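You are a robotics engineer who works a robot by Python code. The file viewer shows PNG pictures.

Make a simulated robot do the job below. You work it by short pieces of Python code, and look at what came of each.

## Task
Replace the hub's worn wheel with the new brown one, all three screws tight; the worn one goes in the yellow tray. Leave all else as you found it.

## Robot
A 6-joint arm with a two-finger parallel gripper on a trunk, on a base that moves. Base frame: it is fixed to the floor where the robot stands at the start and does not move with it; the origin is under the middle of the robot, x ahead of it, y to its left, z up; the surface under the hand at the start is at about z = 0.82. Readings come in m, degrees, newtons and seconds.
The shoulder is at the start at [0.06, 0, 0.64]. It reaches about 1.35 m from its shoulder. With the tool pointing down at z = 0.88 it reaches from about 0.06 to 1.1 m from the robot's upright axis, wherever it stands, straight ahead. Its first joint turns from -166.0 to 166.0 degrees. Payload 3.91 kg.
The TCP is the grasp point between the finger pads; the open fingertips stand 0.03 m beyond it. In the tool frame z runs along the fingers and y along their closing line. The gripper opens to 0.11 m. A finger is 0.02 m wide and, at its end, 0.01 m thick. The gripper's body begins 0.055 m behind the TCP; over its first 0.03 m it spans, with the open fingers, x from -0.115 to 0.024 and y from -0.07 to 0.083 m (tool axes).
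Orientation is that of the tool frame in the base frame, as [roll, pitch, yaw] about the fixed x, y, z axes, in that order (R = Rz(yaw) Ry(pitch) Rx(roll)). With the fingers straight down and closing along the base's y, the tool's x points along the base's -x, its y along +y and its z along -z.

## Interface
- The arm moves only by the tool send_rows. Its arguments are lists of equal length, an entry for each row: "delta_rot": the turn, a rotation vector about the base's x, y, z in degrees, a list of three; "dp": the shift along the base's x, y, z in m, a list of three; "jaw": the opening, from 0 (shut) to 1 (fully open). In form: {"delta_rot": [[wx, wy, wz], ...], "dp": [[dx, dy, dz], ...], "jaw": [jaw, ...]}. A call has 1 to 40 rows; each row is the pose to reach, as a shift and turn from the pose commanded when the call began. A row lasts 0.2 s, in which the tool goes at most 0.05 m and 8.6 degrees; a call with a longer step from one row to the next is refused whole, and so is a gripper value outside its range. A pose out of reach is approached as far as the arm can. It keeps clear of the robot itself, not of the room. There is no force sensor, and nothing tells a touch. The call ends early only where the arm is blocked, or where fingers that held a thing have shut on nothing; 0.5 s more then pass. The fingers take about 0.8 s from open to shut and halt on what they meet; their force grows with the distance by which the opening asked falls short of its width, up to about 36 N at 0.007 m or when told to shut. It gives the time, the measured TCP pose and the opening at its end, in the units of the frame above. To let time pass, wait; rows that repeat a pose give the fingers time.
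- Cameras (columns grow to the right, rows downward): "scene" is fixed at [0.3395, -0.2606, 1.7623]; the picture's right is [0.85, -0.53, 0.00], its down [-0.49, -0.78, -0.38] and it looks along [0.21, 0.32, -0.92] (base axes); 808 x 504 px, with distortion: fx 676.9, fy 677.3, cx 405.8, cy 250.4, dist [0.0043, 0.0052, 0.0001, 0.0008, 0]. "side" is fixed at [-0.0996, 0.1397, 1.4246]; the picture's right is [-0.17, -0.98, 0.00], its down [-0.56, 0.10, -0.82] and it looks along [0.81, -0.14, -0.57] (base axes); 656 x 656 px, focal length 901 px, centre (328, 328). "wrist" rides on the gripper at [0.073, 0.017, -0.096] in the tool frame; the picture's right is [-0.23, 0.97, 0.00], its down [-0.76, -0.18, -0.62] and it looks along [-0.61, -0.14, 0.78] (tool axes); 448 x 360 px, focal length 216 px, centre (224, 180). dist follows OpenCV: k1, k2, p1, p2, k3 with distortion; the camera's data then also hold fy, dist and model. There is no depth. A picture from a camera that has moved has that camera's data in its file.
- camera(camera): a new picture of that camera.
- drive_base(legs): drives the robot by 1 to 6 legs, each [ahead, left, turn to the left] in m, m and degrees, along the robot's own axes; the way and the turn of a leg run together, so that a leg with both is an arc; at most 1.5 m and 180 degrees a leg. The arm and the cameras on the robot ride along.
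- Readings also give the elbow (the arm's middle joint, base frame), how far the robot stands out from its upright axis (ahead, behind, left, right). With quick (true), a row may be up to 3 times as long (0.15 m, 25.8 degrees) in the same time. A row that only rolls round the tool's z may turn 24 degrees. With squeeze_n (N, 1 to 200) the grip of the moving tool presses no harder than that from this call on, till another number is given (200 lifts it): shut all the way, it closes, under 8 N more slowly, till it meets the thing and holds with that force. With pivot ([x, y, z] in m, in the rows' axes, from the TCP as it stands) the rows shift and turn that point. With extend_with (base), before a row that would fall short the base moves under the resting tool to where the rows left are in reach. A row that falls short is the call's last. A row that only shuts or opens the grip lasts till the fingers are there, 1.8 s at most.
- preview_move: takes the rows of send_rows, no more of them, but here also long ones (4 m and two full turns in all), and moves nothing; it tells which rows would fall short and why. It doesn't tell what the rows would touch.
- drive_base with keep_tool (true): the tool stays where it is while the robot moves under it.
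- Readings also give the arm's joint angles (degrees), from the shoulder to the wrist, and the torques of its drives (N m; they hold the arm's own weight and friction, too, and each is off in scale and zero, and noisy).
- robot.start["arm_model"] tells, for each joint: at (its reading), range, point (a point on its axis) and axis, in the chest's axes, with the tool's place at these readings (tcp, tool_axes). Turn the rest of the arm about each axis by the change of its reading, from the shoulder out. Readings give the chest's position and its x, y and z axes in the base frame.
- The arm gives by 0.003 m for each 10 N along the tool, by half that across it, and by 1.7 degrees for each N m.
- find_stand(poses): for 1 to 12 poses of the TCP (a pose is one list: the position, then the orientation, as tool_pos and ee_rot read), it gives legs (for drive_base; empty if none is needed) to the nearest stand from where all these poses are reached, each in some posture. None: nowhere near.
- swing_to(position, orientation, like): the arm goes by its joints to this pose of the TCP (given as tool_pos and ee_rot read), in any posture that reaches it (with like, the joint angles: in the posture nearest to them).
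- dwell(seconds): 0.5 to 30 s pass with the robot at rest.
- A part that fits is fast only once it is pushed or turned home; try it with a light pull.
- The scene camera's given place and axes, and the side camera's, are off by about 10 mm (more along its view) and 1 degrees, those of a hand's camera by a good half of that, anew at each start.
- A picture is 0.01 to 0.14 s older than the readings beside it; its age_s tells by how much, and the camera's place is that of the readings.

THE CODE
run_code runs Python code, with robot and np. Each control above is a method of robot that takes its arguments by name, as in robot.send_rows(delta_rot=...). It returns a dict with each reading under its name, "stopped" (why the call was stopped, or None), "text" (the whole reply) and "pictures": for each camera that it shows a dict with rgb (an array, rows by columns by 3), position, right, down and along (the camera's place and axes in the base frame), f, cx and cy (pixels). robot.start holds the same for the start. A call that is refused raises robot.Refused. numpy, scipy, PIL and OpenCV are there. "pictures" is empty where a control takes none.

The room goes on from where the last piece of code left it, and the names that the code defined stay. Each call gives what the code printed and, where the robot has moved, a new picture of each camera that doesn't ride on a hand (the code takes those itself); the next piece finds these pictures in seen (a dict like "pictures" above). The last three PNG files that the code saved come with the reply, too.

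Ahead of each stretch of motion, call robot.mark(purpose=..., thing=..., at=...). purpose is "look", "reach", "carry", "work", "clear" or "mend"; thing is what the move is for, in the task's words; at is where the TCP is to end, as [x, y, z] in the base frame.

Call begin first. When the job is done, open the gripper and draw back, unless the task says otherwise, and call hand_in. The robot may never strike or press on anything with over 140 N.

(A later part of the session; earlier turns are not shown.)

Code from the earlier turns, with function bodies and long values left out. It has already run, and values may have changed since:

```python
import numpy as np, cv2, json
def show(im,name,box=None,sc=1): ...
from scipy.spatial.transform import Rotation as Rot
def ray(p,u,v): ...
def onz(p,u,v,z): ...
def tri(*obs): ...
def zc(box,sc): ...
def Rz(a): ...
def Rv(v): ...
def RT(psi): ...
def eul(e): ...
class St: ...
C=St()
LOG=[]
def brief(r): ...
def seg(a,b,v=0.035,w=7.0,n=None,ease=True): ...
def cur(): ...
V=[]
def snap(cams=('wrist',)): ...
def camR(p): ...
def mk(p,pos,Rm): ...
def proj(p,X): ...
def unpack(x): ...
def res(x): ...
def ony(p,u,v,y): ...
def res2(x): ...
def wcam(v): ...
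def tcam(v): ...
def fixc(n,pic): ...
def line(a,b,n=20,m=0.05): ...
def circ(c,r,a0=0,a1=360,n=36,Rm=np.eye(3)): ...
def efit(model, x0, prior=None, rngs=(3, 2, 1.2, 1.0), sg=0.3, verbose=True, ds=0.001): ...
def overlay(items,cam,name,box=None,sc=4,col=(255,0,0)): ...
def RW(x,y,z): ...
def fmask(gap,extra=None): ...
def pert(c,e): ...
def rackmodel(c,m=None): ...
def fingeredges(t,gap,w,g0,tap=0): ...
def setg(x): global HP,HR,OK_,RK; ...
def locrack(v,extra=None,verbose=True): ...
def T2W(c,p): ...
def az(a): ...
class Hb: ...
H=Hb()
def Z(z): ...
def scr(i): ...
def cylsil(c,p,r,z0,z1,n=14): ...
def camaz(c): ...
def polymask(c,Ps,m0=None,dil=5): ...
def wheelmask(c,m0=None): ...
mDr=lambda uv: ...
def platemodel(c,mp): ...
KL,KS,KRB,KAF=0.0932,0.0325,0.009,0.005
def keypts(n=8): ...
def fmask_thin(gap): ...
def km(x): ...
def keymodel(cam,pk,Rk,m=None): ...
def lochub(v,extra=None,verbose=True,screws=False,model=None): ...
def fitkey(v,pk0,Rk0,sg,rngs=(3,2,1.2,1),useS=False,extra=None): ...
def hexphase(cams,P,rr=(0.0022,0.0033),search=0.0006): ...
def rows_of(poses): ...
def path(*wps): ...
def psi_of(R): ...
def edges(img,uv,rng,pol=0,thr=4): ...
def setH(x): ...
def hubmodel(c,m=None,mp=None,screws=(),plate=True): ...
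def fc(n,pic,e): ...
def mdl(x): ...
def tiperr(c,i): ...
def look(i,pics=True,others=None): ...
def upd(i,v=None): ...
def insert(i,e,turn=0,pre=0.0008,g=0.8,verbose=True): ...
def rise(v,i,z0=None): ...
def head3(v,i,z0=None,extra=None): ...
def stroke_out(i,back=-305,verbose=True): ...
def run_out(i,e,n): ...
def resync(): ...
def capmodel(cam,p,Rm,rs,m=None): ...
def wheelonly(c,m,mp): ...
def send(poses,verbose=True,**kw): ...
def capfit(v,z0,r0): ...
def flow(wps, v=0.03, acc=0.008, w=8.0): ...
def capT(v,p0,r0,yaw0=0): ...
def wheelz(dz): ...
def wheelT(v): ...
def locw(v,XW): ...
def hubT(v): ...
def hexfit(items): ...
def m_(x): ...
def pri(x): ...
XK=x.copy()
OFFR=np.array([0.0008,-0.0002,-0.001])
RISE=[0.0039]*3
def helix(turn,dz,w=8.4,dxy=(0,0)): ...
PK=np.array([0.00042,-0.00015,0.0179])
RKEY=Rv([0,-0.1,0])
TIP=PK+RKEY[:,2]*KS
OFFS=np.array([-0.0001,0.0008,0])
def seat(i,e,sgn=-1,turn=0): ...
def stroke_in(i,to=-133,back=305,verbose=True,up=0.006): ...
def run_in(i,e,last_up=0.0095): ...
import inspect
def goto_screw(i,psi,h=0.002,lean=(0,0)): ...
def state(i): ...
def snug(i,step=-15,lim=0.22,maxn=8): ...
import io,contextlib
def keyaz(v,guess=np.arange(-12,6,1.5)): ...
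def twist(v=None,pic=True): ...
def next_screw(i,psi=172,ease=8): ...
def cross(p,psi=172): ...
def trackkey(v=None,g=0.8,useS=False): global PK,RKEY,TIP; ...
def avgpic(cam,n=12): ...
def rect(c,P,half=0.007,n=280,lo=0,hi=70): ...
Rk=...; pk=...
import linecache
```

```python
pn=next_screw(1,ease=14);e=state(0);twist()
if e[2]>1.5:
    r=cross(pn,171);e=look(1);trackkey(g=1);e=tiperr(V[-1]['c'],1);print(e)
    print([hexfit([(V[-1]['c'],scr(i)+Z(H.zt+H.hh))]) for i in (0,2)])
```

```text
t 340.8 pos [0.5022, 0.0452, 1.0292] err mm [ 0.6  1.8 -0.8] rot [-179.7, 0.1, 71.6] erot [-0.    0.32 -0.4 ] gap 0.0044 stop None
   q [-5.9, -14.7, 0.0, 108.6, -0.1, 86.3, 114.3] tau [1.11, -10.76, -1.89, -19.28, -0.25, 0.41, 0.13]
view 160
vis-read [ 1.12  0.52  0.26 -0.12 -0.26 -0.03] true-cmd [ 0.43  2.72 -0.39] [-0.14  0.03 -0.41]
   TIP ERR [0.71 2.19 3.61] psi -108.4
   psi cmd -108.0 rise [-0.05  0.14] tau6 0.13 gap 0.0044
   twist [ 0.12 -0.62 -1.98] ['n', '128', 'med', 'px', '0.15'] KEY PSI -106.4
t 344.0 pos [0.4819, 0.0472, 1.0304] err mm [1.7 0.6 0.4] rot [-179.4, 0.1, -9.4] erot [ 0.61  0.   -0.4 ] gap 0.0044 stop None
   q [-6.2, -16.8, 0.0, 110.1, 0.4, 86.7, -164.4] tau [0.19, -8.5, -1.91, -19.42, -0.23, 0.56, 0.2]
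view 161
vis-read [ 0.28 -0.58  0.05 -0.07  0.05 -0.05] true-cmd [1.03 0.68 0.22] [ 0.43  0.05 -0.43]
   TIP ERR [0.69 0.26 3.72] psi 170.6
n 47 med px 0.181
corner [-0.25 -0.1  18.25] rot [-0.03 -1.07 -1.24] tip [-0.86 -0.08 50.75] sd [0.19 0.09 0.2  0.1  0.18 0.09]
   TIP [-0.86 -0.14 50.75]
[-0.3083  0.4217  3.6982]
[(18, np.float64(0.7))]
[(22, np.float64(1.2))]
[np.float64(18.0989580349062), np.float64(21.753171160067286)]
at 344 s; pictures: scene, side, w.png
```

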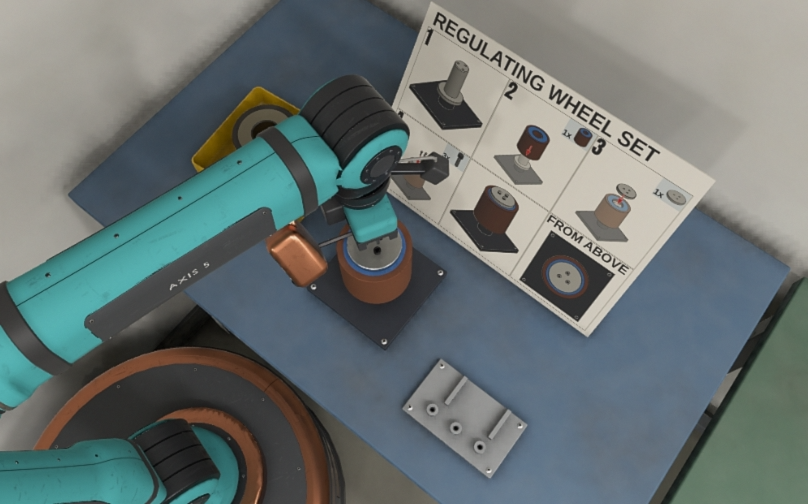

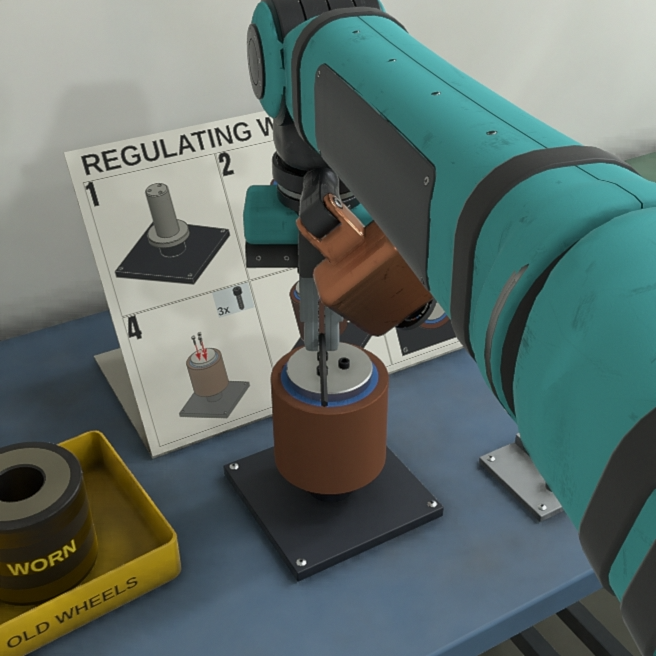

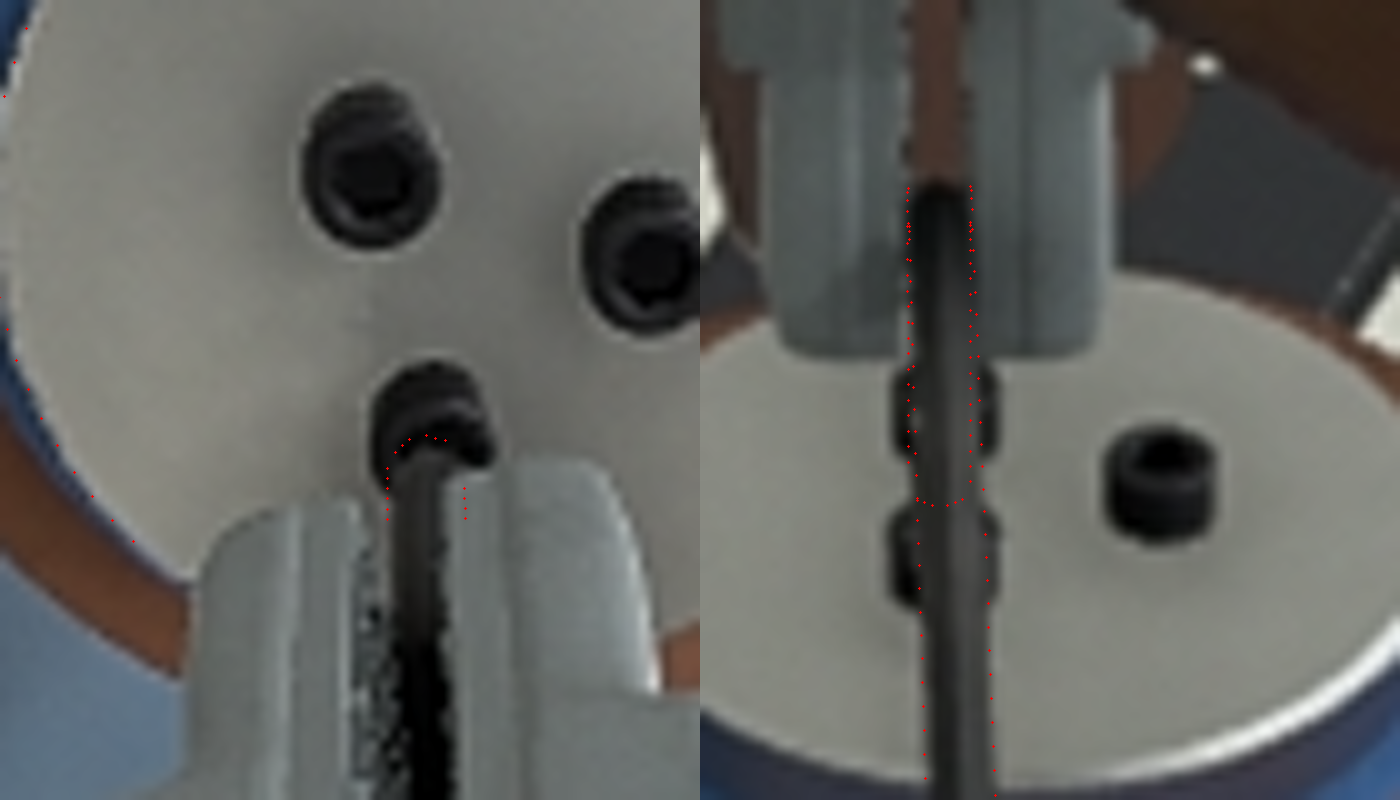

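```python
robot.mark(purpose='work',thing='second screw: tighten it with the hex key',at=list(scr(1)+Z(H.zt+H.hh+0.047)))
e=seat(1,e,turn=-0.5)
if e[2]<-1.8:
    p=np.r_[(scr(1)-OFFS)[:2]+[0.0002,0.0],C.p[2]-0.0005]
    p2=np.r_[(scr(1)-OFFS-RT(-100)@TIP)[:2],p[2]]
    r=send(path(dict(p=p,turn=-8,n=1),dict(turn=-60-psi_of(C.R)+8),dict(p=p2,turn=-42,n=6)))
    RISE[1]=1e-6;e=state(1);tw=twist()
    if r['joint torques'][6]<0.5 and r['finger_gap']<0.005:
        r=send(path(dict(turn=-10,n=2)));e=state(1);tw=twist()
```

```text
t 345.1 pos [0.4816, 0.0462, 1.0227] err mm [ 1.1 -0.1 -0.1] rot [-179.9, -0.2, -9.6] erot [ 0.07 -0.21 -0.1 ] gap 0.0044 stop None
   q [-6.3, -16.9, 0.0, 110.8, 0.0, 85.8, -164.1] tau [0.72, -7.69, -2.11, -16.46, -0.49, 1.34, 0.19]
view 162
vis-read [-0.51  0.01  0.76 -0.02  0.   -0.04] true-cmd [0.82 0.85 0.95] [ 0.08 -0.21 -0.07]
   TIP ERR [-0.04 -0.06 -2.78] psi 170.4
t 348.8 pos [0.4809, 0.0474, 1.0209] err mm [-0.2 -0.2 -1.4] rot [-179.1, 0.4, 78.5] erot [-0.21  0.96  0.5 ] gap 0.0043 stop None
   q [-6.5, -16.5, 0.0, 110.6, -0.1, 86.6, 108.1] tau [1.73, -5.63, -1.93, -18.15, -0.4, -0.65, 0.29]
view 163
vis-read [ 0.94  0.77  1.45 -0.17 -0.3   0.07] true-cmd [0.09 0.91 0.58] [-0.35  0.65  0.49]
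   TIP ERR [-0.41 -0.2  -3.14] psi -101.5
   psi cmd -102.0 rise [-0.08  0.04] tau6 0.29 gap 0.0043
   twist [-0.04  0.06 -5.78] ['n', '111', 'med', 'px', '0.137'] KEY PSI -95.7
t 349.6 pos [0.481, 0.0473, 1.0209] err mm [-0.1 -0.3 -1.4] rot [-179.4, 0.3, 68.8] erot [-0.06  0.67  0.8 ] gap 0.0052 stop None
   q [-6.4, -16.5, 0.0, 110.7, 0.0, 86.4, 117.6] tau [1.5, -5.16, -2.13, -18.2, -0.61, -0.66, 0.45]
view 164
vis-read [ 0.68  0.36  1.38 -0.11 -0.21 -0.01] true-cmd [0.36 0.87 0.69] [-0.14  0.45  0.82]
   TIP ERR [-0.08  0.01 -3.03] psi -111.2
   psi cmd -112.0 rise [-0.02  0.09] tau6 0.45 gap 0.0052
   twist [-0.03 -0.07 -8.15] ['n', '90', 'med', 'px', '0.19'] KEY PSI -103.0
at 350 s; pictures: scene, side, w.png
```

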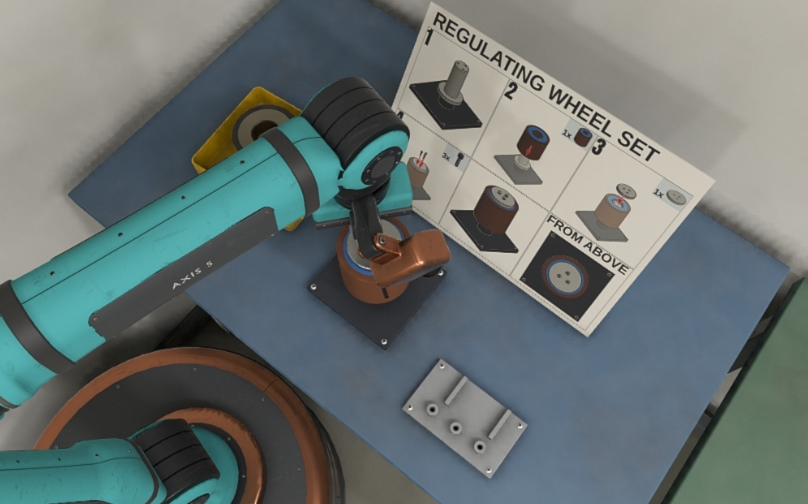

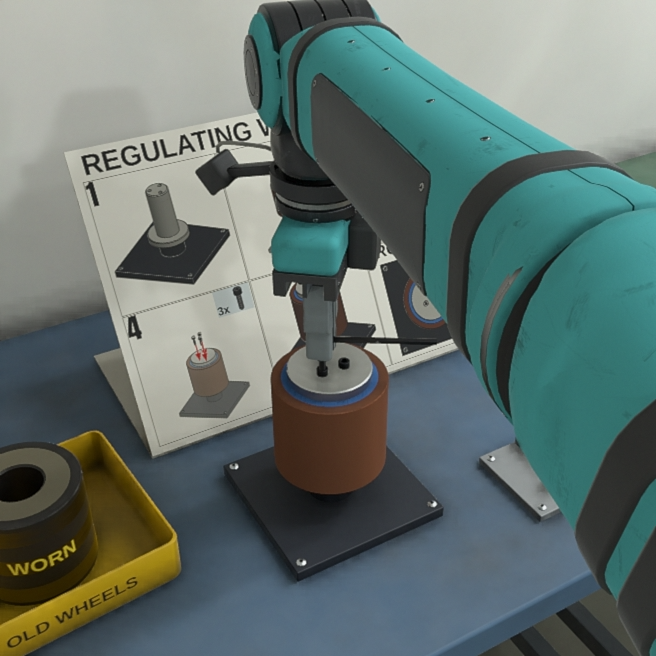

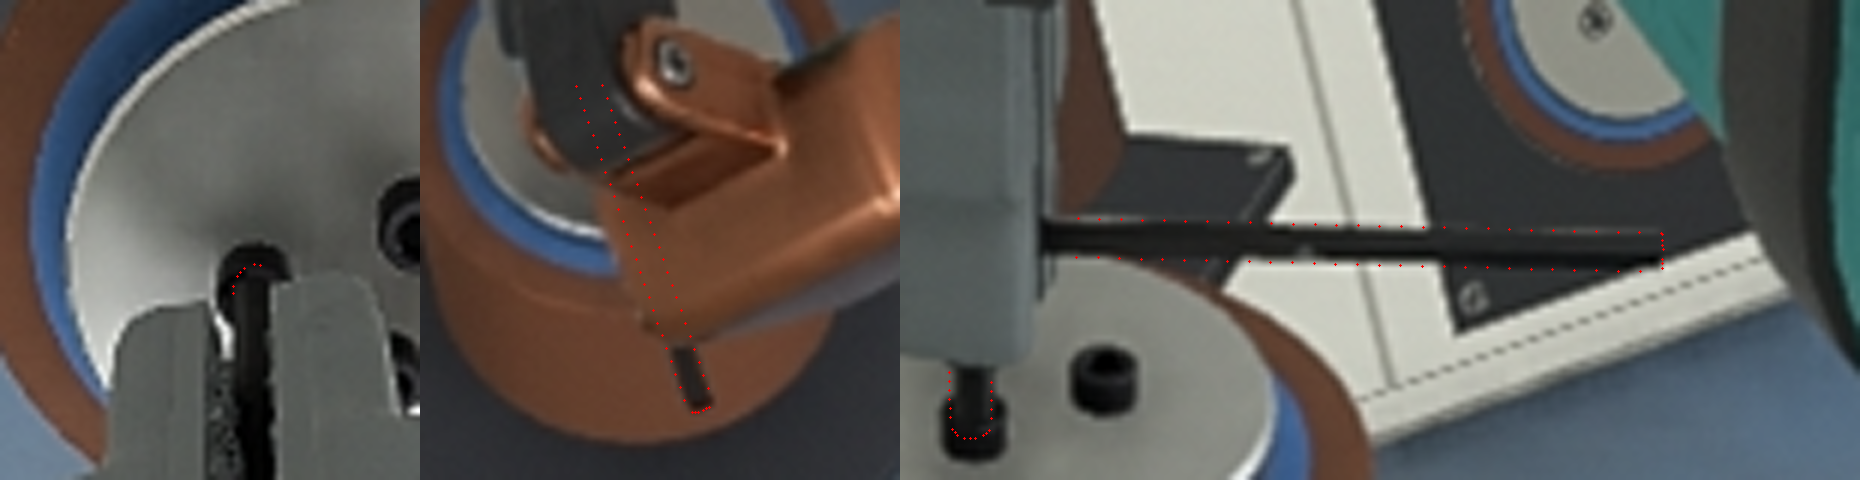

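```python
PSB=-100
tg=RW(0,0,14.2)-RT(PSB)@TIP
robot.mark(purpose='carry',thing='hex key to the rack, to grip it with more leverage',at=list(tg+Z(-0.014)))
r=send(path(dict(turn=11,n=2),dict(d=[0,0,0.003],n=1),dict(d=[0,0,0.007],n=1)))
e=state(1);twist();trackkey(g=1,useS=True)
if e[2]>4 and r['finger_gap']>0.003:
    tg=RW(0,0,14.2)-RT(PSB)@TIP;p=C.p.copy()
    r=send(flow([(p+[0,-0.012,0.006],-101,0),([0.476,-0.06,1.036],-101,0),([0.471,-0.16,0.985],-100,0),(tg-OFFR+[0,0.002,0.035],PSB,0),(tg-OFFR+Z(0.004),PSB,0)],v=0.04,acc=0.014))
    v=snap(('wrist','side','scene'));c=locrack(v);e=(T2W(c,TIP)-RW(0,0,14.2))*1e3;print(e)
    overlay(rackmodel(c)+keymodel(c,T2W(c,PK),c['Rt']@RKEY,lambda uv:uv[:,1]<142),c,'w2.png',(130,30,320,220),6);
```

```text
t 350.9 pos [0.4815, 0.0475, 1.0307] err mm [ 0.4 -0.1 -1.6] rot [180.0, 0.1, 79.0] erot [-0.1   0.02 -0.  ] gap 0.0041 stop None
   q [-6.5, -16.7, 0.0, 109.9, -0.2, 86.7, 107.6] tau [1.16, -8.5, -2.12, -18.87, -0.27, 0.39, 0.1]
view 165
vis-read [ 0.6   0.55  0.23 -0.15 -0.13 -0.04] true-cmd [ 0.73  1.03 -0.96] [-0.27 -0.13 -0.04]
   TIP ERR [0.92 0.   5.31] psi -101.0
   psi cmd -101.0 rise [-0.02  0.11] tau6 0.1 gap 0.0041
   twist [ 0.11 -0.45 -1.25] ['n', '134', 'med', 'px', '0.138'] KEY PSI -99.8
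n 135 med px 0.162
corner [-0.16 -0.08 18.17] rot [ 0.   -0.34 -1.48] tip [-0.35 -0.08 50.67] sd [0.11 0.1  0.14 0.1  0.15 0.11]
   TIP [-0.35 -0.15 50.67]
t 353.6 pos [0.4683, -0.2022, 0.8968] err mm [-0.5  0.3  0. ] rot [-179.8, 0.1, 80.0] erot [-0.06  0.21 -0.  ] gap 0.0041 stop None
   q [26.4, -12.2, 0.0, 120.5, -0.1, 71.8, 73.7] tau [0.59, -12.91, -2.02, -18.91, -0.21, 0.21, 0.13]
view 166
n 147 med px 0.134
vis-read [ 0.723  -0.8462 -0.74   -0.1295 -0.0534 -0.0874] true-cmd [-0.0667 -0.3829 -1.2747] [-0.1672  0.1674 -0.0947]
[-1.0154 -0.3303  3.7273]
at 354 s; pictures: scene, side, w.png, w2.png
```

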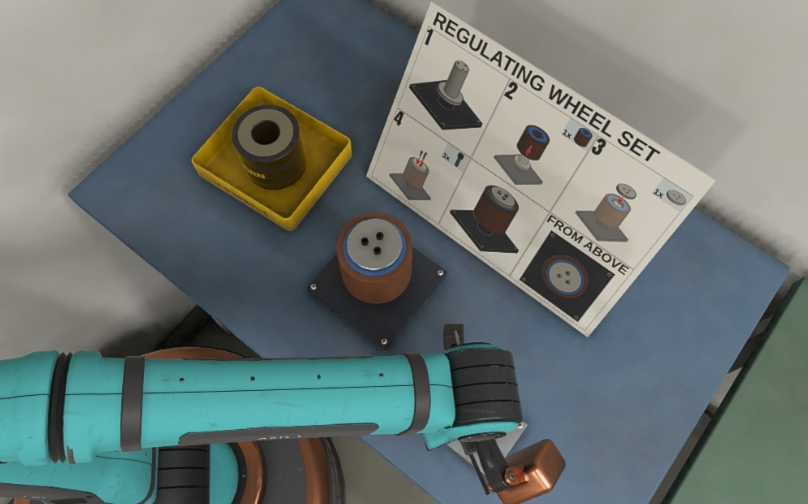

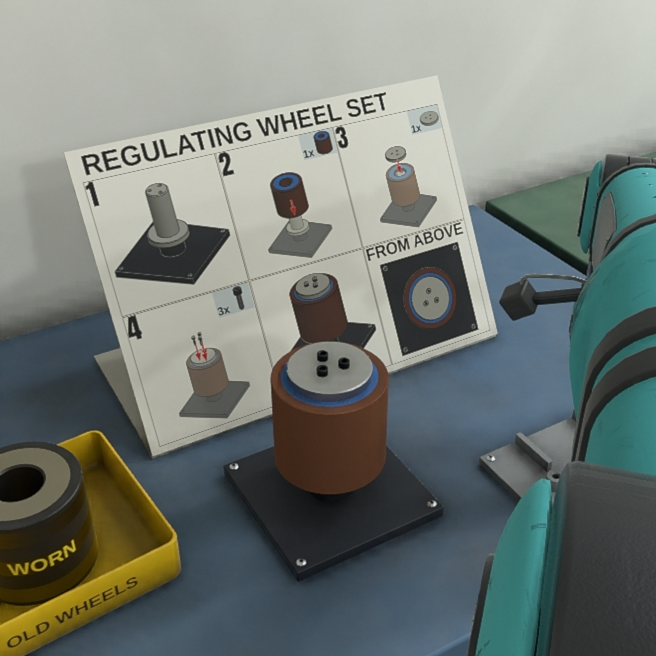

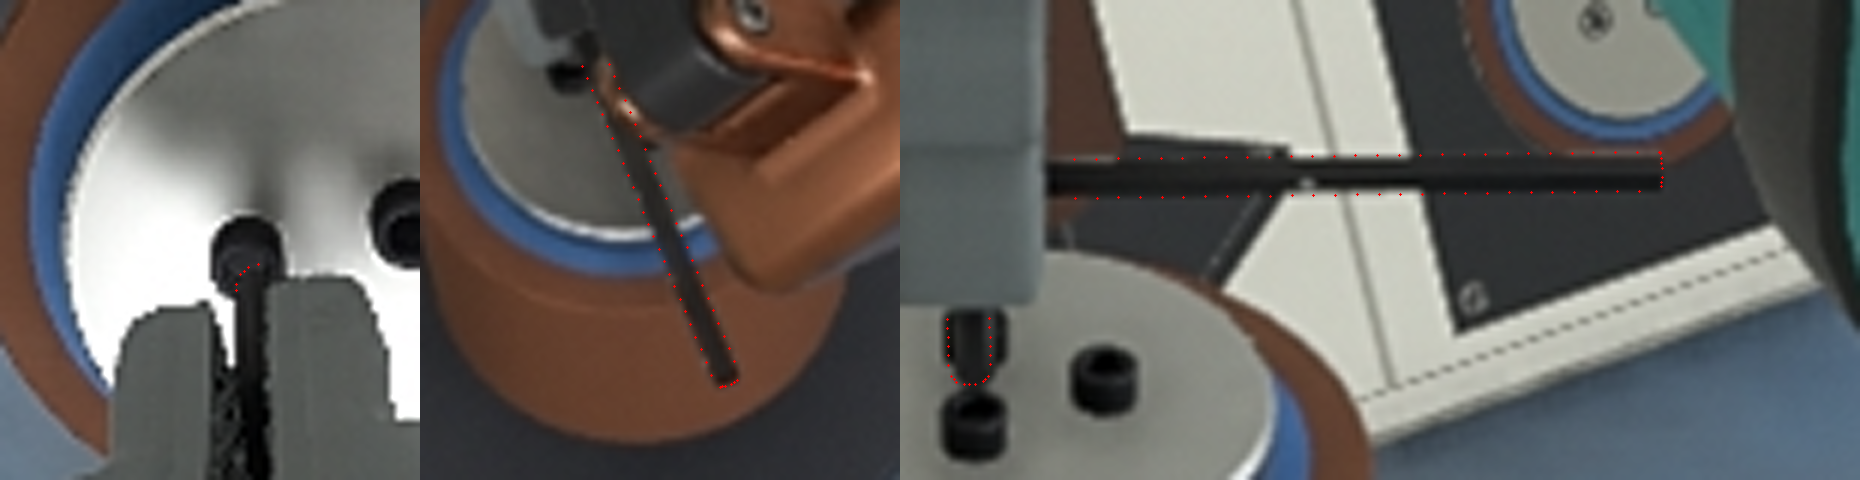

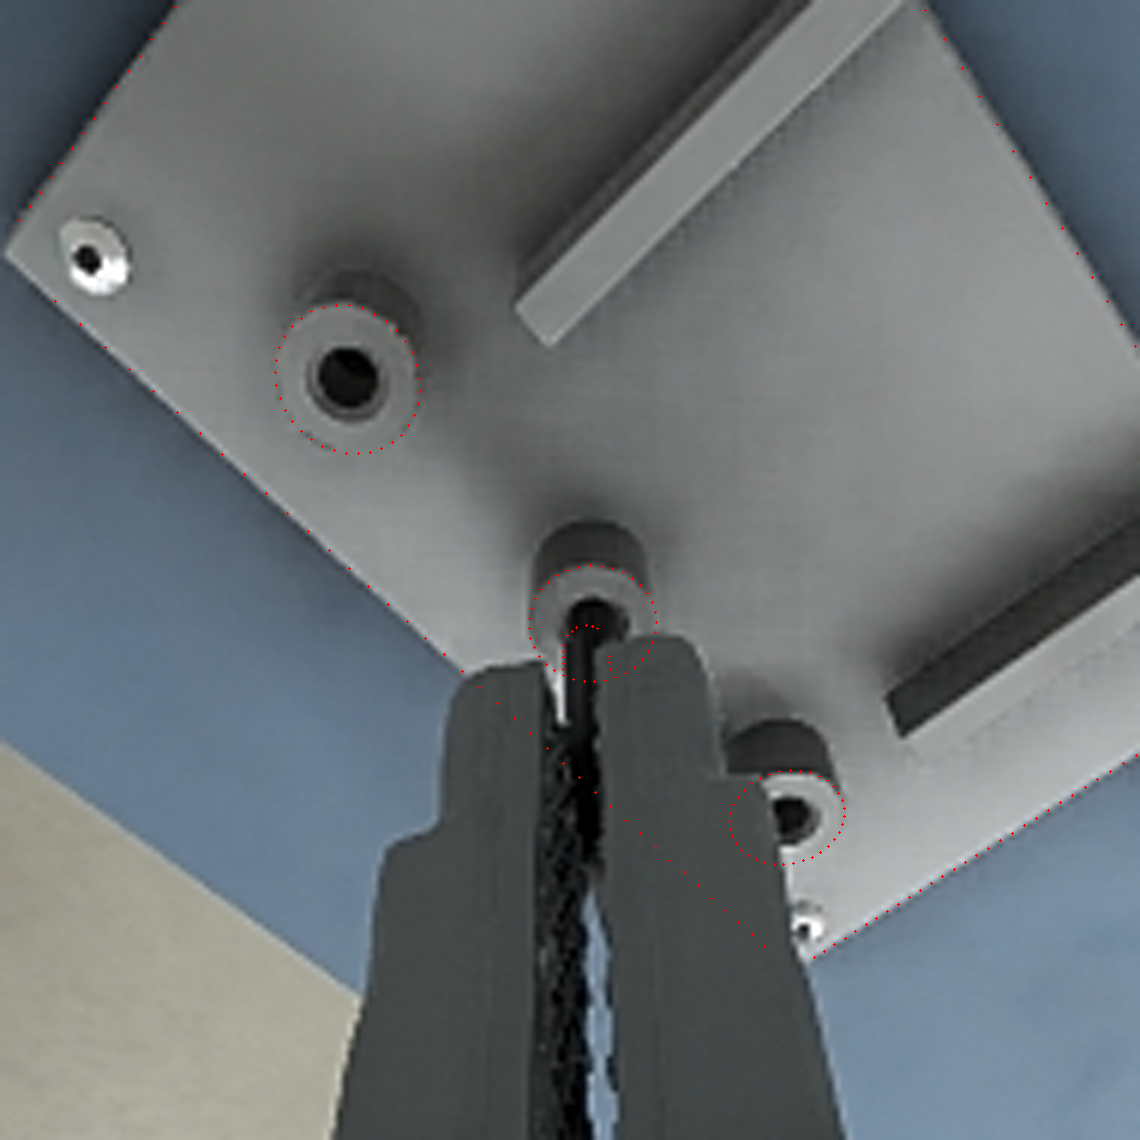

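```python
r=send(path(dict(d=[0.0009,0.0003,-0.003],n=1),dict(d=[0,0,-0.0045],n=1),dict(d=[0,0,-0.0105],n=2)))
v=snap();c=locrack(v);e=(T2W(c,TIP)-RW(0,0,14.2))*1e3;print(e)
if e[2]<-12.5 and r['joint torques'][3]<-14 and not r['stopped']:
    off=c['pt']-C.p
    psk=psi_of(c['Rt']@RKEY);RkW=RT(psk)@Rv([0,XK[4],0]);pkW=RW(0,0,32.5)+RT(psk)@XK[:3]*1e-3
    tgk=pkW-RkW@np.array([0.0095,-0.00015,0.0177])
    robot.mark(purpose='reach',thing='hex key, farther out on its long leg',at=list(tgk))
    r=send(path(dict(j=0.14,n=1),dict(p=tgk-np.array([0.0002,-0.0002,-0.0008]),R=RkW,n=2)))
    v=snap();c=locrack(v);print('key corner in tool',((pkW-c['pt'])@c['Rt']*1e3).round(2),Rot.from_matrix(c['Rt'].T@RkW).as_rotvec(degrees=True))
    overlay(rackmodel(c)+keymodel(c,pkW,RkW),c,'w.png',(180,90,280,230),8);
```

```text
t 354.8 pos [0.4697, -0.2027, 0.8771] err mm [ 0.  -0.5 -1.7] rot [-179.8, 0.1, 80.0] erot [-0.06  0.21 -0.  ] gap 0.0041 stop None
   q [26.3, -11.7, 0.0, 121.9, -0.1, 69.9, 73.9] tau [0.35, -11.05, -2.27, -16.37, -0.43, 0.02, 0.18]
view 167
n 137 med px 0.133
vis-read [ 0.8771 -0.3356  0.6547 -0.1462 -0.0826 -0.1032] true-cmd [ 0.1271 -0.1143 -0.6825] [-0.1694  0.1611 -0.0957]
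[  0.084    0.2364 -13.6806]
t 356.8 pos [0.4684, -0.2143, 0.8759] err mm [ 1.1  2.4 -1.9] rot [-179.7, -6.2, 81.5] erot [0.16 0.28 0.14] gap 0.0153 stop None
   q [30.4, -10.3, 0.0, 121.0, 5.9, 71.8, 66.1] tau [0.39, -14.24, -1.88, -18.13, -0.16, 0.25, 0.23]
view 168
n 146 med px 0.147
vis-read [ 0.7466 -1.5726  0.1131 -0.0741 -0.0241 -0.2252] true-cmd [ 1.0374  0.2642 -1.3953] [ 0.033   0.2702 -0.0642]
key corner in tool [ 8.98 -0.84 17.05] [-0.2638  0.0079 -0.0927]
at 357 s; pictures: scene, side, w.png
```

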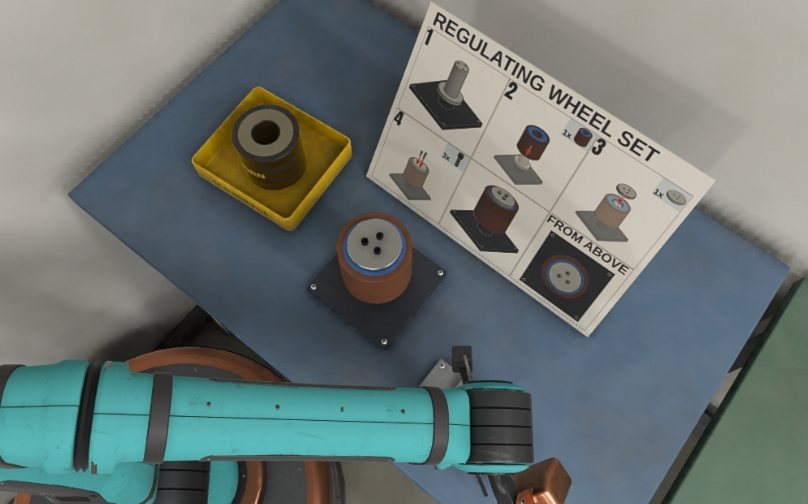

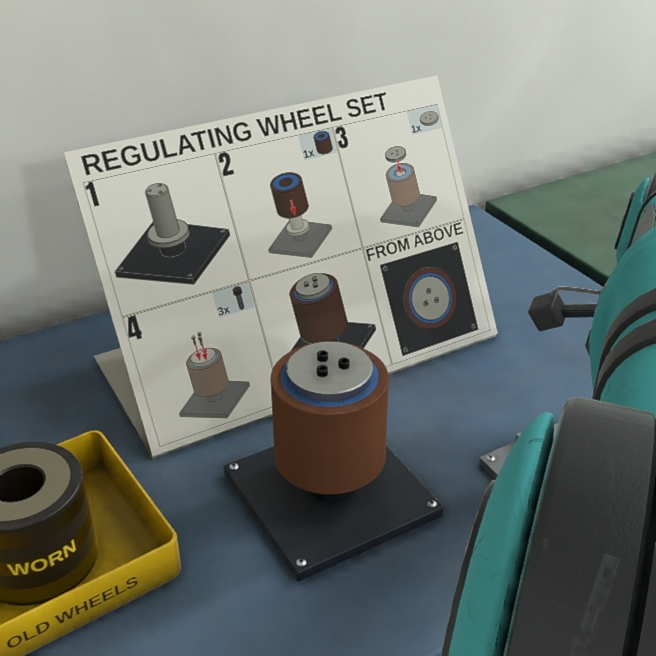

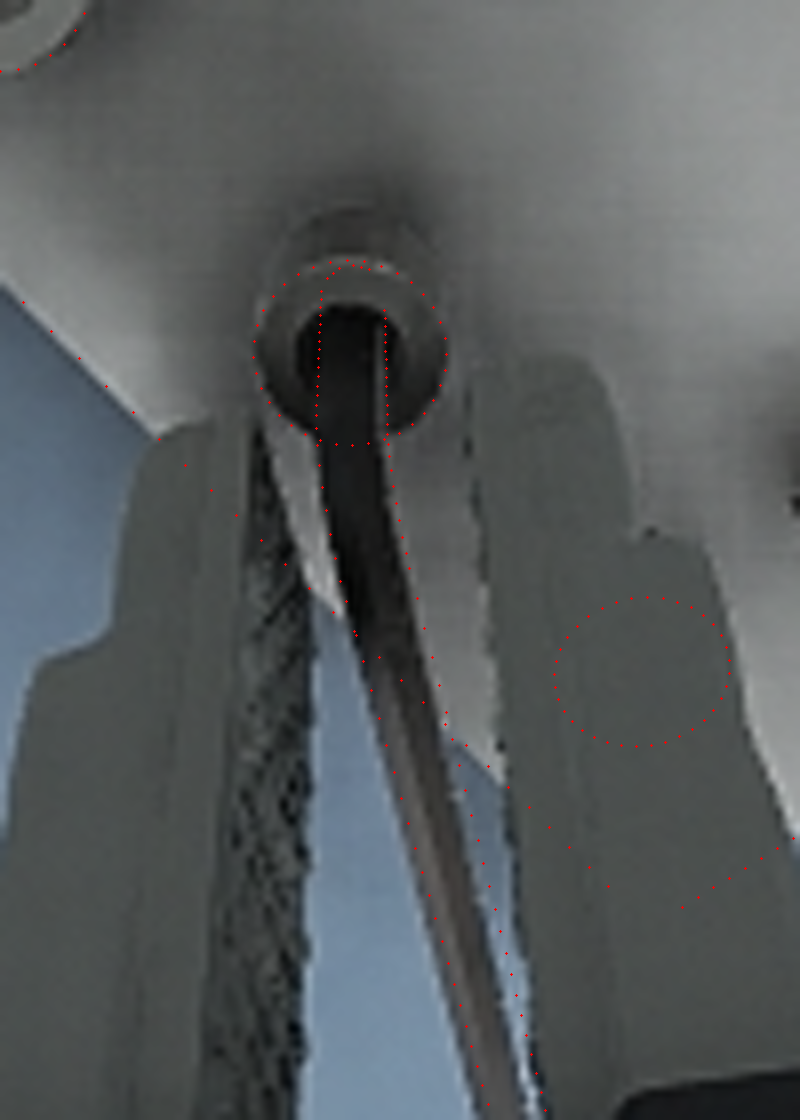

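```python
r=send(path(dict(d=C.R@np.array([-0.0003,-0.0008,-0.0002]),j=0.11,n=1),dict(j=0,n=1)))
v=snap();c=locrack(v);PK=(pkW-c['pt'])@c['Rt'];RKEY=c['Rt'].T@RkW;print('key corner in tool',(PK*1e3).round(2),Rot.from_matrix(RKEY).as_rotvec(degrees=True))
PK[1]=-0.00015;RKEY=Rv([0,Rot.from_matrix(RKEY).as_rotvec(degrees=True)[1],0]);TIP=PK+RKEY[:,2]*KS
RISE=[1e-6]*3
if 0.003<r['finger_gap']<0.0056:
    tg=scr(2)+Z(H.zt+H.hh)-RT(-41)@TIP
    robot.mark(purpose='carry',thing='hex key back to the screws for the final tightening',at=list(tg))
    r=send(path(dict(d=-C.R[:,2]*0.02,n=3)))
    v=snap();c=locrack(v)
    OFFH=np.array([0.0003,0.0004,-0.0008]);p=C.p.copy()
    r=send(flow([(p+[0,0.002,0.045],-94,0),([0.478,-0.14,1.005],-72,0),([0.488,-0.05,1.04],-54,0),(tg+[0,-0.012,0.018],-43,0),(tg-OFFH+Z(0.004),-41,0)],v=0.04,acc=0.015,w=7.5))
    e=look(2);v=V[-1];v['scene']=robot.camera(camera='scene')['pictures']['scene']
    pk,Rk=fitkey(v,PK,RKEY,[.7,.1,.7,.3,1.5,1],useS=True);twist()
```

```text
t 357.5 pos [0.4669, -0.2163, 0.8766] err mm [ 0.4  0.6 -1.4] rot [-179.7, -6.2, 81.5] erot [0.16 0.28 0.14] gap 0.0041 stop None
   q [30.6, -10.4, 0.0, 121.1, 5.9, 71.7, 66.0] tau [0.84, -14.91, -2.26, -17.43, -0.37, 0.69, 0.18]
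view 169
n 146 med px 0.14
vis-read [ 1.583  -0.8707 -0.8204 -0.0563  0.0102 -0.2427] true-cmd [ 1.0123 -0.0996 -1.6675] [ 0.0835  0.2833 -0.1191]
key corner in tool [ 9.66 -0.08 17.02] [-0.2783 -0.0401 -0.1495]
t 358.5 pos [0.4667, -0.2191, 0.8963] err mm [ 0.5 -0.1 -1.6] rot [-179.6, -6.2, 81.5] erot [0.17 0.38 0.16] gap 0.0041 stop None
   q [30.8, -10.8, 0.0, 119.2, 5.8, 74.1, 66.0] tau [0.44, -13.3, -1.82, -19.15, -0.11, 0.36, 0.17]
view 170
n 165 med px 0.129
vis-read [ 1.2897 -0.6405 -0.4266 -0.1315 -0.0588 -0.1652] true-cmd [ 1.0463 -0.1485 -1.4852] [-0.013   0.2771 -0.0111]
t 361.9 pos [0.4938, 0.0211, 1.0289] err mm [-1.1 -0.3 -0.7] rot [-179.8, 0.1, 138.9] erot [-0.22  0.06 -0.1 ] gap 0.0041 stop None
   q [-2.9, -15.7, 0.0, 109.4, -0.3, 86.4, 44.0] tau [0.75, -10.08, -2.03, -19.93, -0.31, 0.31, 0.13]
view 171
vis-read [ 0.36  0.52 -0.24 -0.11 -0.21  0.1 ] true-cmd [-1.22  0.35 -0.78] [-0.41 -0.11  0.  ]
   TIP ERR [-1.42 -0.4   3.96] psi -41.0
n 105 med px 0.208
corner [ 9.73 -0.1  17.14] rot [ 0.13  1.18 -0.9 ] tip [10.39 -0.18 49.64] sd [0.15 0.08 0.22 0.21 0.25 0.15]
   twist [ 0.19  1.07 -0.8 ] ['n', '105', 'med', 'px', '0.213'] KEY PSI -40.2
at 362 s; pictures: scene, side, w.png
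```

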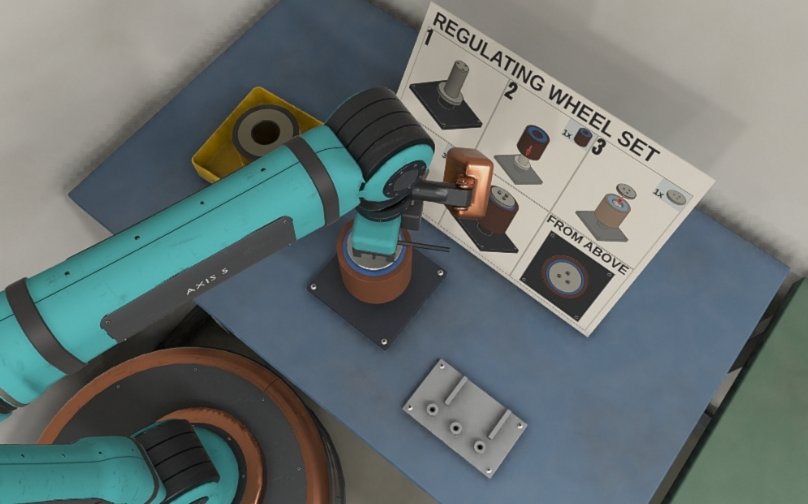

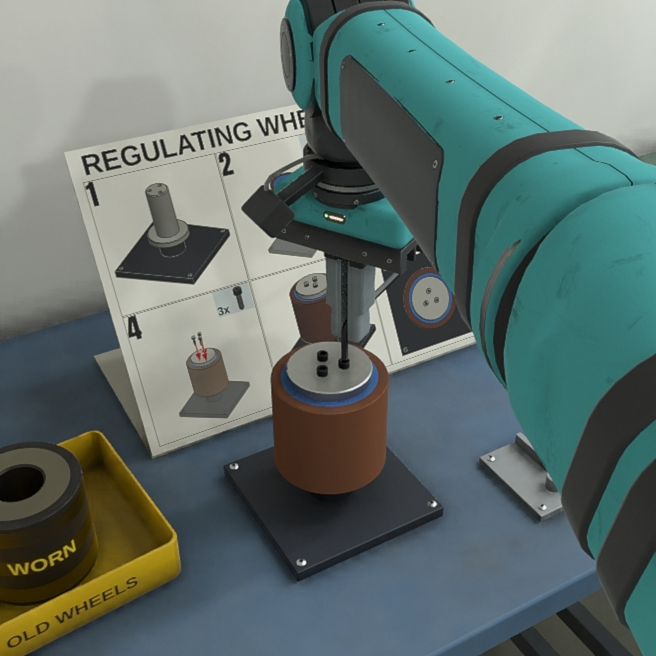

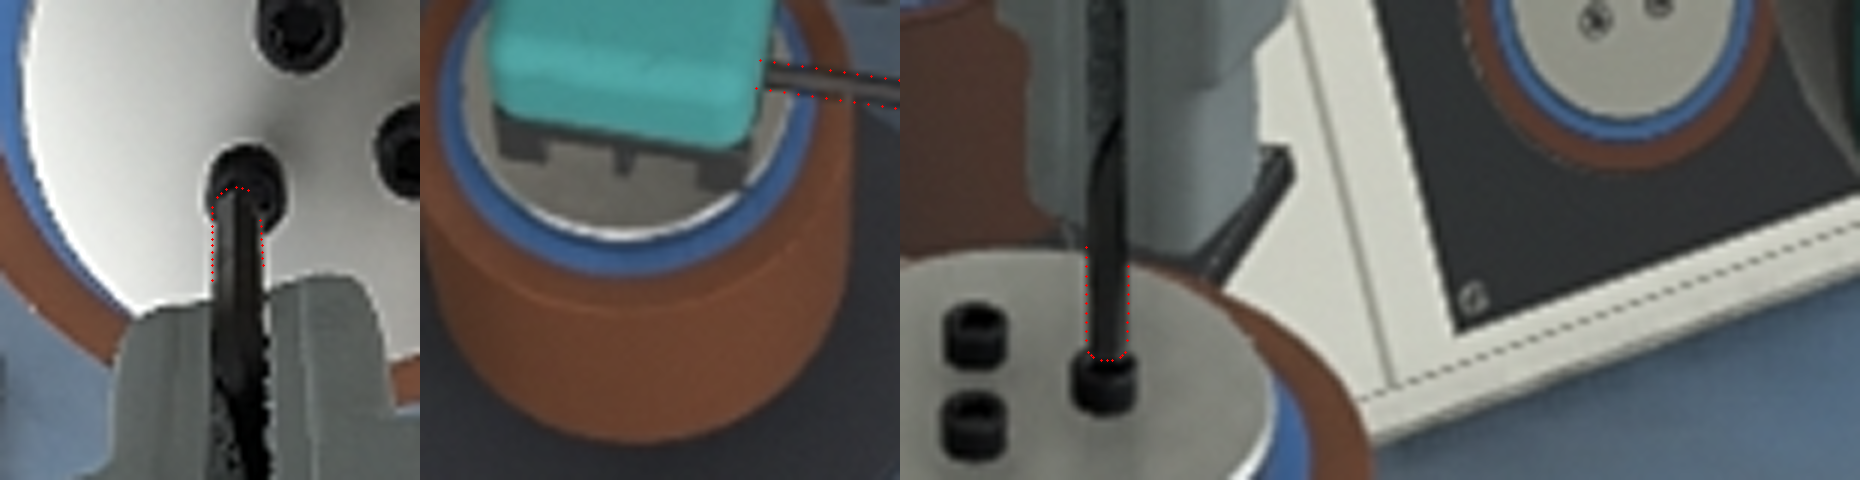

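```python
PK=pk*[1,0,1]+[0,-0.00015,0];RKEY=Rv(Rot.from_matrix(Rk).as_rotvec(degrees=True)*[0,1,1]);TIP=PK+RKEY[:,2]*KS
e=tiperr(V[-1]['c'],2);print(e)
robot.mark(purpose='work',thing='third screw: final tightening with the hex key',at=list(scr(2)+Z(H.zt+H.hh-0.003)-RT(-75)@TIP))
e=insert(2,e,pre=0.0004,g=0.85)
if e[2]<-1.8:
    r=send(helix(-20,0,w=5));e=state(2);tw=twist()
```

```text
[-1.9972  0.0915  3.8418]
t 362.7 pos [0.4967, 0.0209, 1.0257] err mm [ 0.1 -0.4  3.3] rot [-179.8, 0.2, 138.9] erot [-0.28 -0.02 -0.1 ] gap 0.0041 stop None
   q [-3.0, -15.5, 0.0, 109.5, -0.4, 85.9, 44.1] tau [-0.29, -4.75, -1.96, -13.77, 0.06, 0.31, 0.18]
view 172
vis-read [-0.39  0.71  0.49 -0.15 -0.16  0.04] true-cmd [-0.64  0.61  3.25] [-0.48 -0.18 -0.01]
   TIP ERR [0.34 0.21 0.62] psi -41.0
at 363 s; pictures: scene, side, w.png
```

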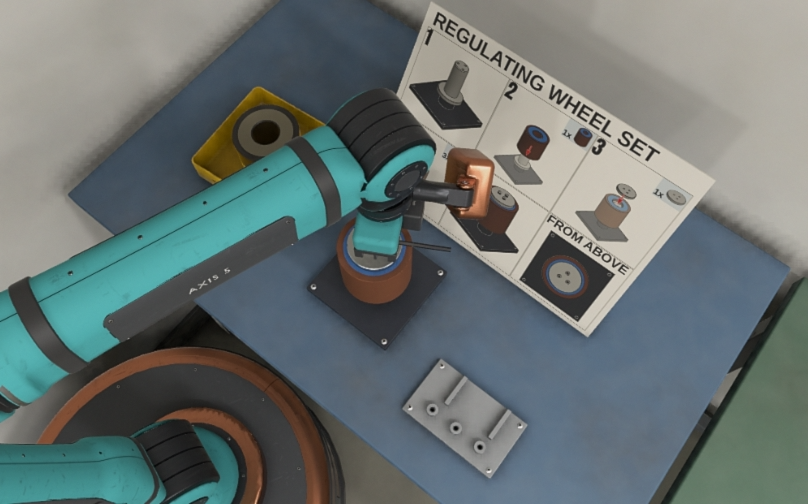

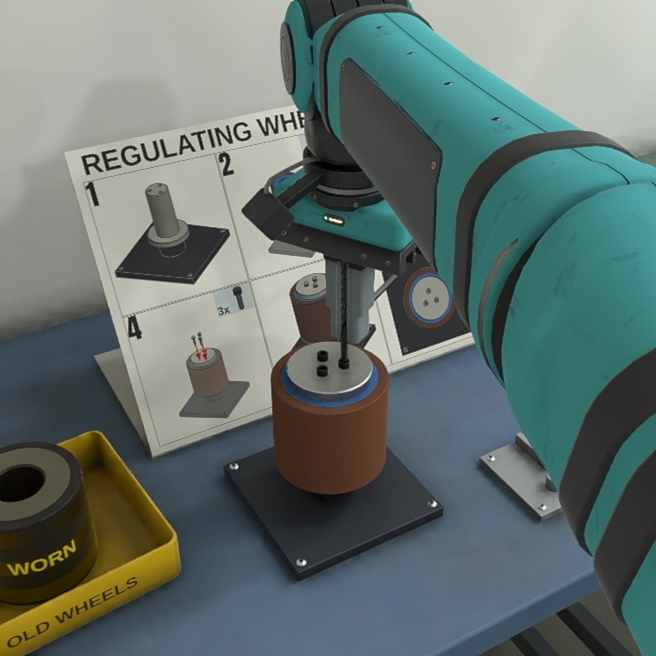

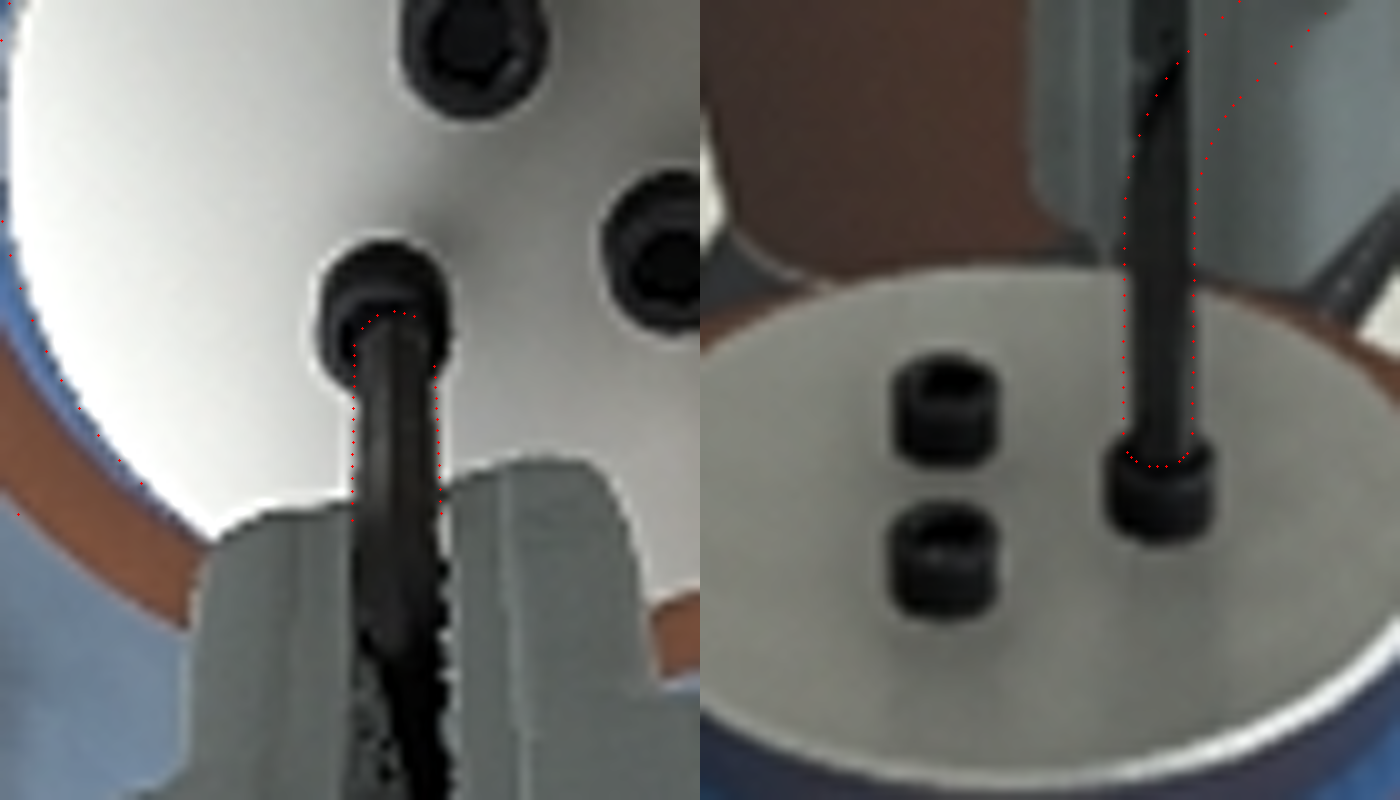

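```python
trackkey(g=0.6);e=tiperr(V[-1]['c'],2);print(e)
r=send(helix(2.5,0.0003,dxy=-e[:2]*1.3e-3));e=look(2)
```

```text
n 52 med px 0.12
corner [ 9.57 -0.22 17.2 ] rot [ 0.06  0.06 -2.12] tip [ 9.6  -0.25 49.7 ] sd [0.18 0.05 0.19 0.09 0.38 0.23]
   TIP [ 9.92 -0.15 49.68]
[ 0.697  -0.1017  0.5795]
t 363.4 pos [0.4969, 0.021, 1.0257] err mm [ 0.9 -0.8  3. ] rot [180.0, 0.1, 141.3] erot [-0.06 -0.08 -0.2 ] gap 0.0041 stop None
   q [-2.8, -15.5, 0.0, 109.5, 0.0, 85.8, 41.5] tau [0.62, -4.74, -1.87, -13.21, -0.39, 0.57, 0.13]
view 173
vis-read [ 0.04  1.38 -0.1  -0.   -0.29  0.07] true-cmd [0.03 0.21 2.88] [-0.07 -0.33 -0.21]
   TIP ERR [0.61 0.02 0.53] psi -38.7
at 363 s; pictures: scene, side, w.png
```

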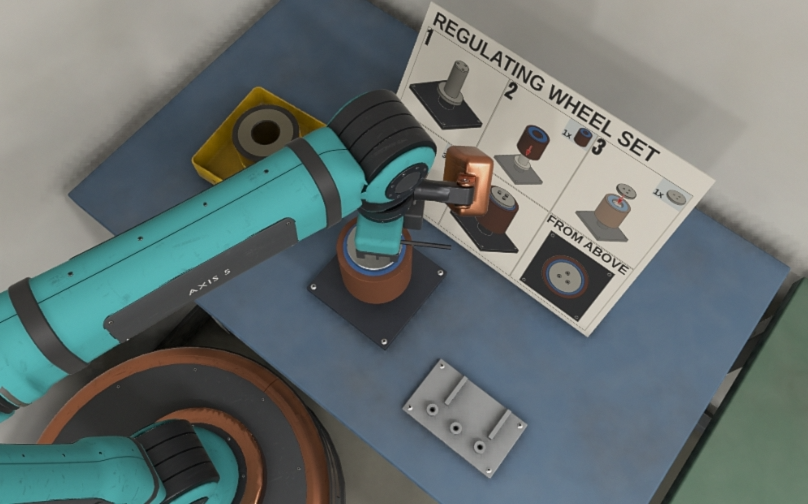

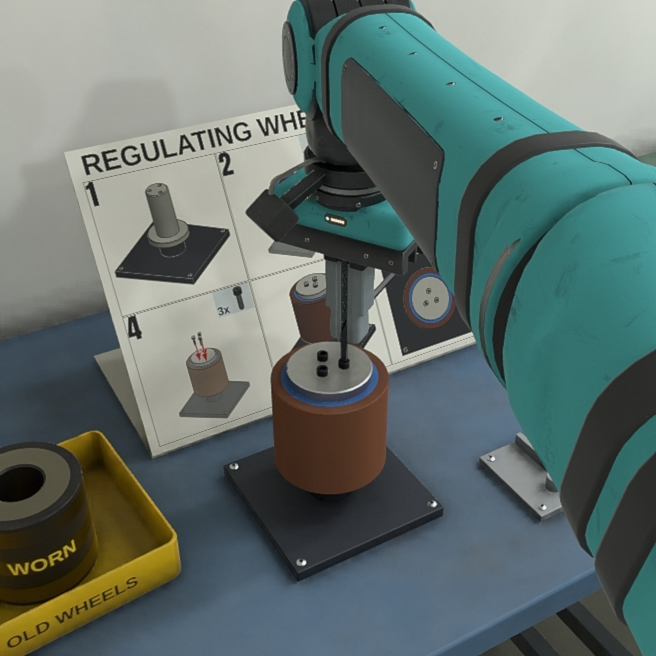

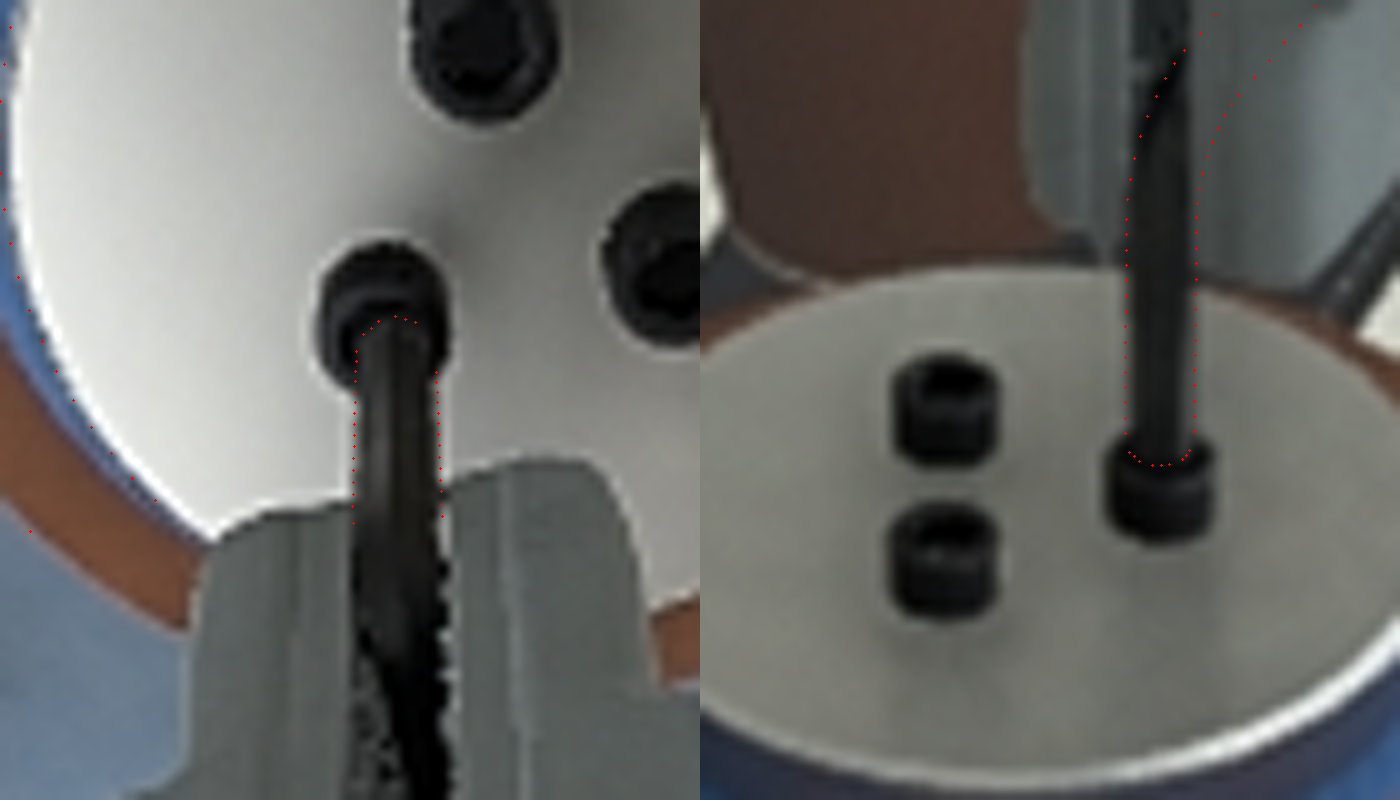

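```python
V[-1]['scene']=seen['scene'];trackkey(g=1,useS=True);e=tiperr(V[-1]['c'],2);print(e)
P_=helix(-2.5,0.0016,dxy=-e[:2]*1.3e-3);p,R,j=P_[-1]
r=send(P_+[(p,R,j),(p+Z(-0.0012),R,j)]);e=look(2)
```

```text
n 104 med px 0.269
corner [ 9.64 -0.18 17.27] rot [ 0.02  0.43 -0.96] tip [ 9.89 -0.19 49.77] sd [0.15 0.05 0.19 0.09 0.26 0.14]
   TIP [ 9.89 -0.15 49.77]
[ 0.6433 -0.0045  0.443 ]
t 364.3 pos [0.4953, 0.022, 1.0214] err mm [ 0.4  0.6 -1.7] rot [-179.8, 0.0, 139.1] erot [-0.15  0.13  0.1 ] gap 0.0041 stop None
   q [-2.9, -15.6, 0.0, 109.9, -0.2, 85.7, 43.9] tau [-0.29, -8.77, -1.93, -19.23, 0.09, 0.19, 0.17]
view 174
vis-read [ 0.23  0.19  0.57 -0.11 -0.23  0.01] true-cmd [-0.09  0.73 -0.48] [-0.28 -0.05  0.07]
   TIP ERR [-0.58  0.3  -2.51] psi -40.9
at 364 s; pictures: scene, side, w.png
```

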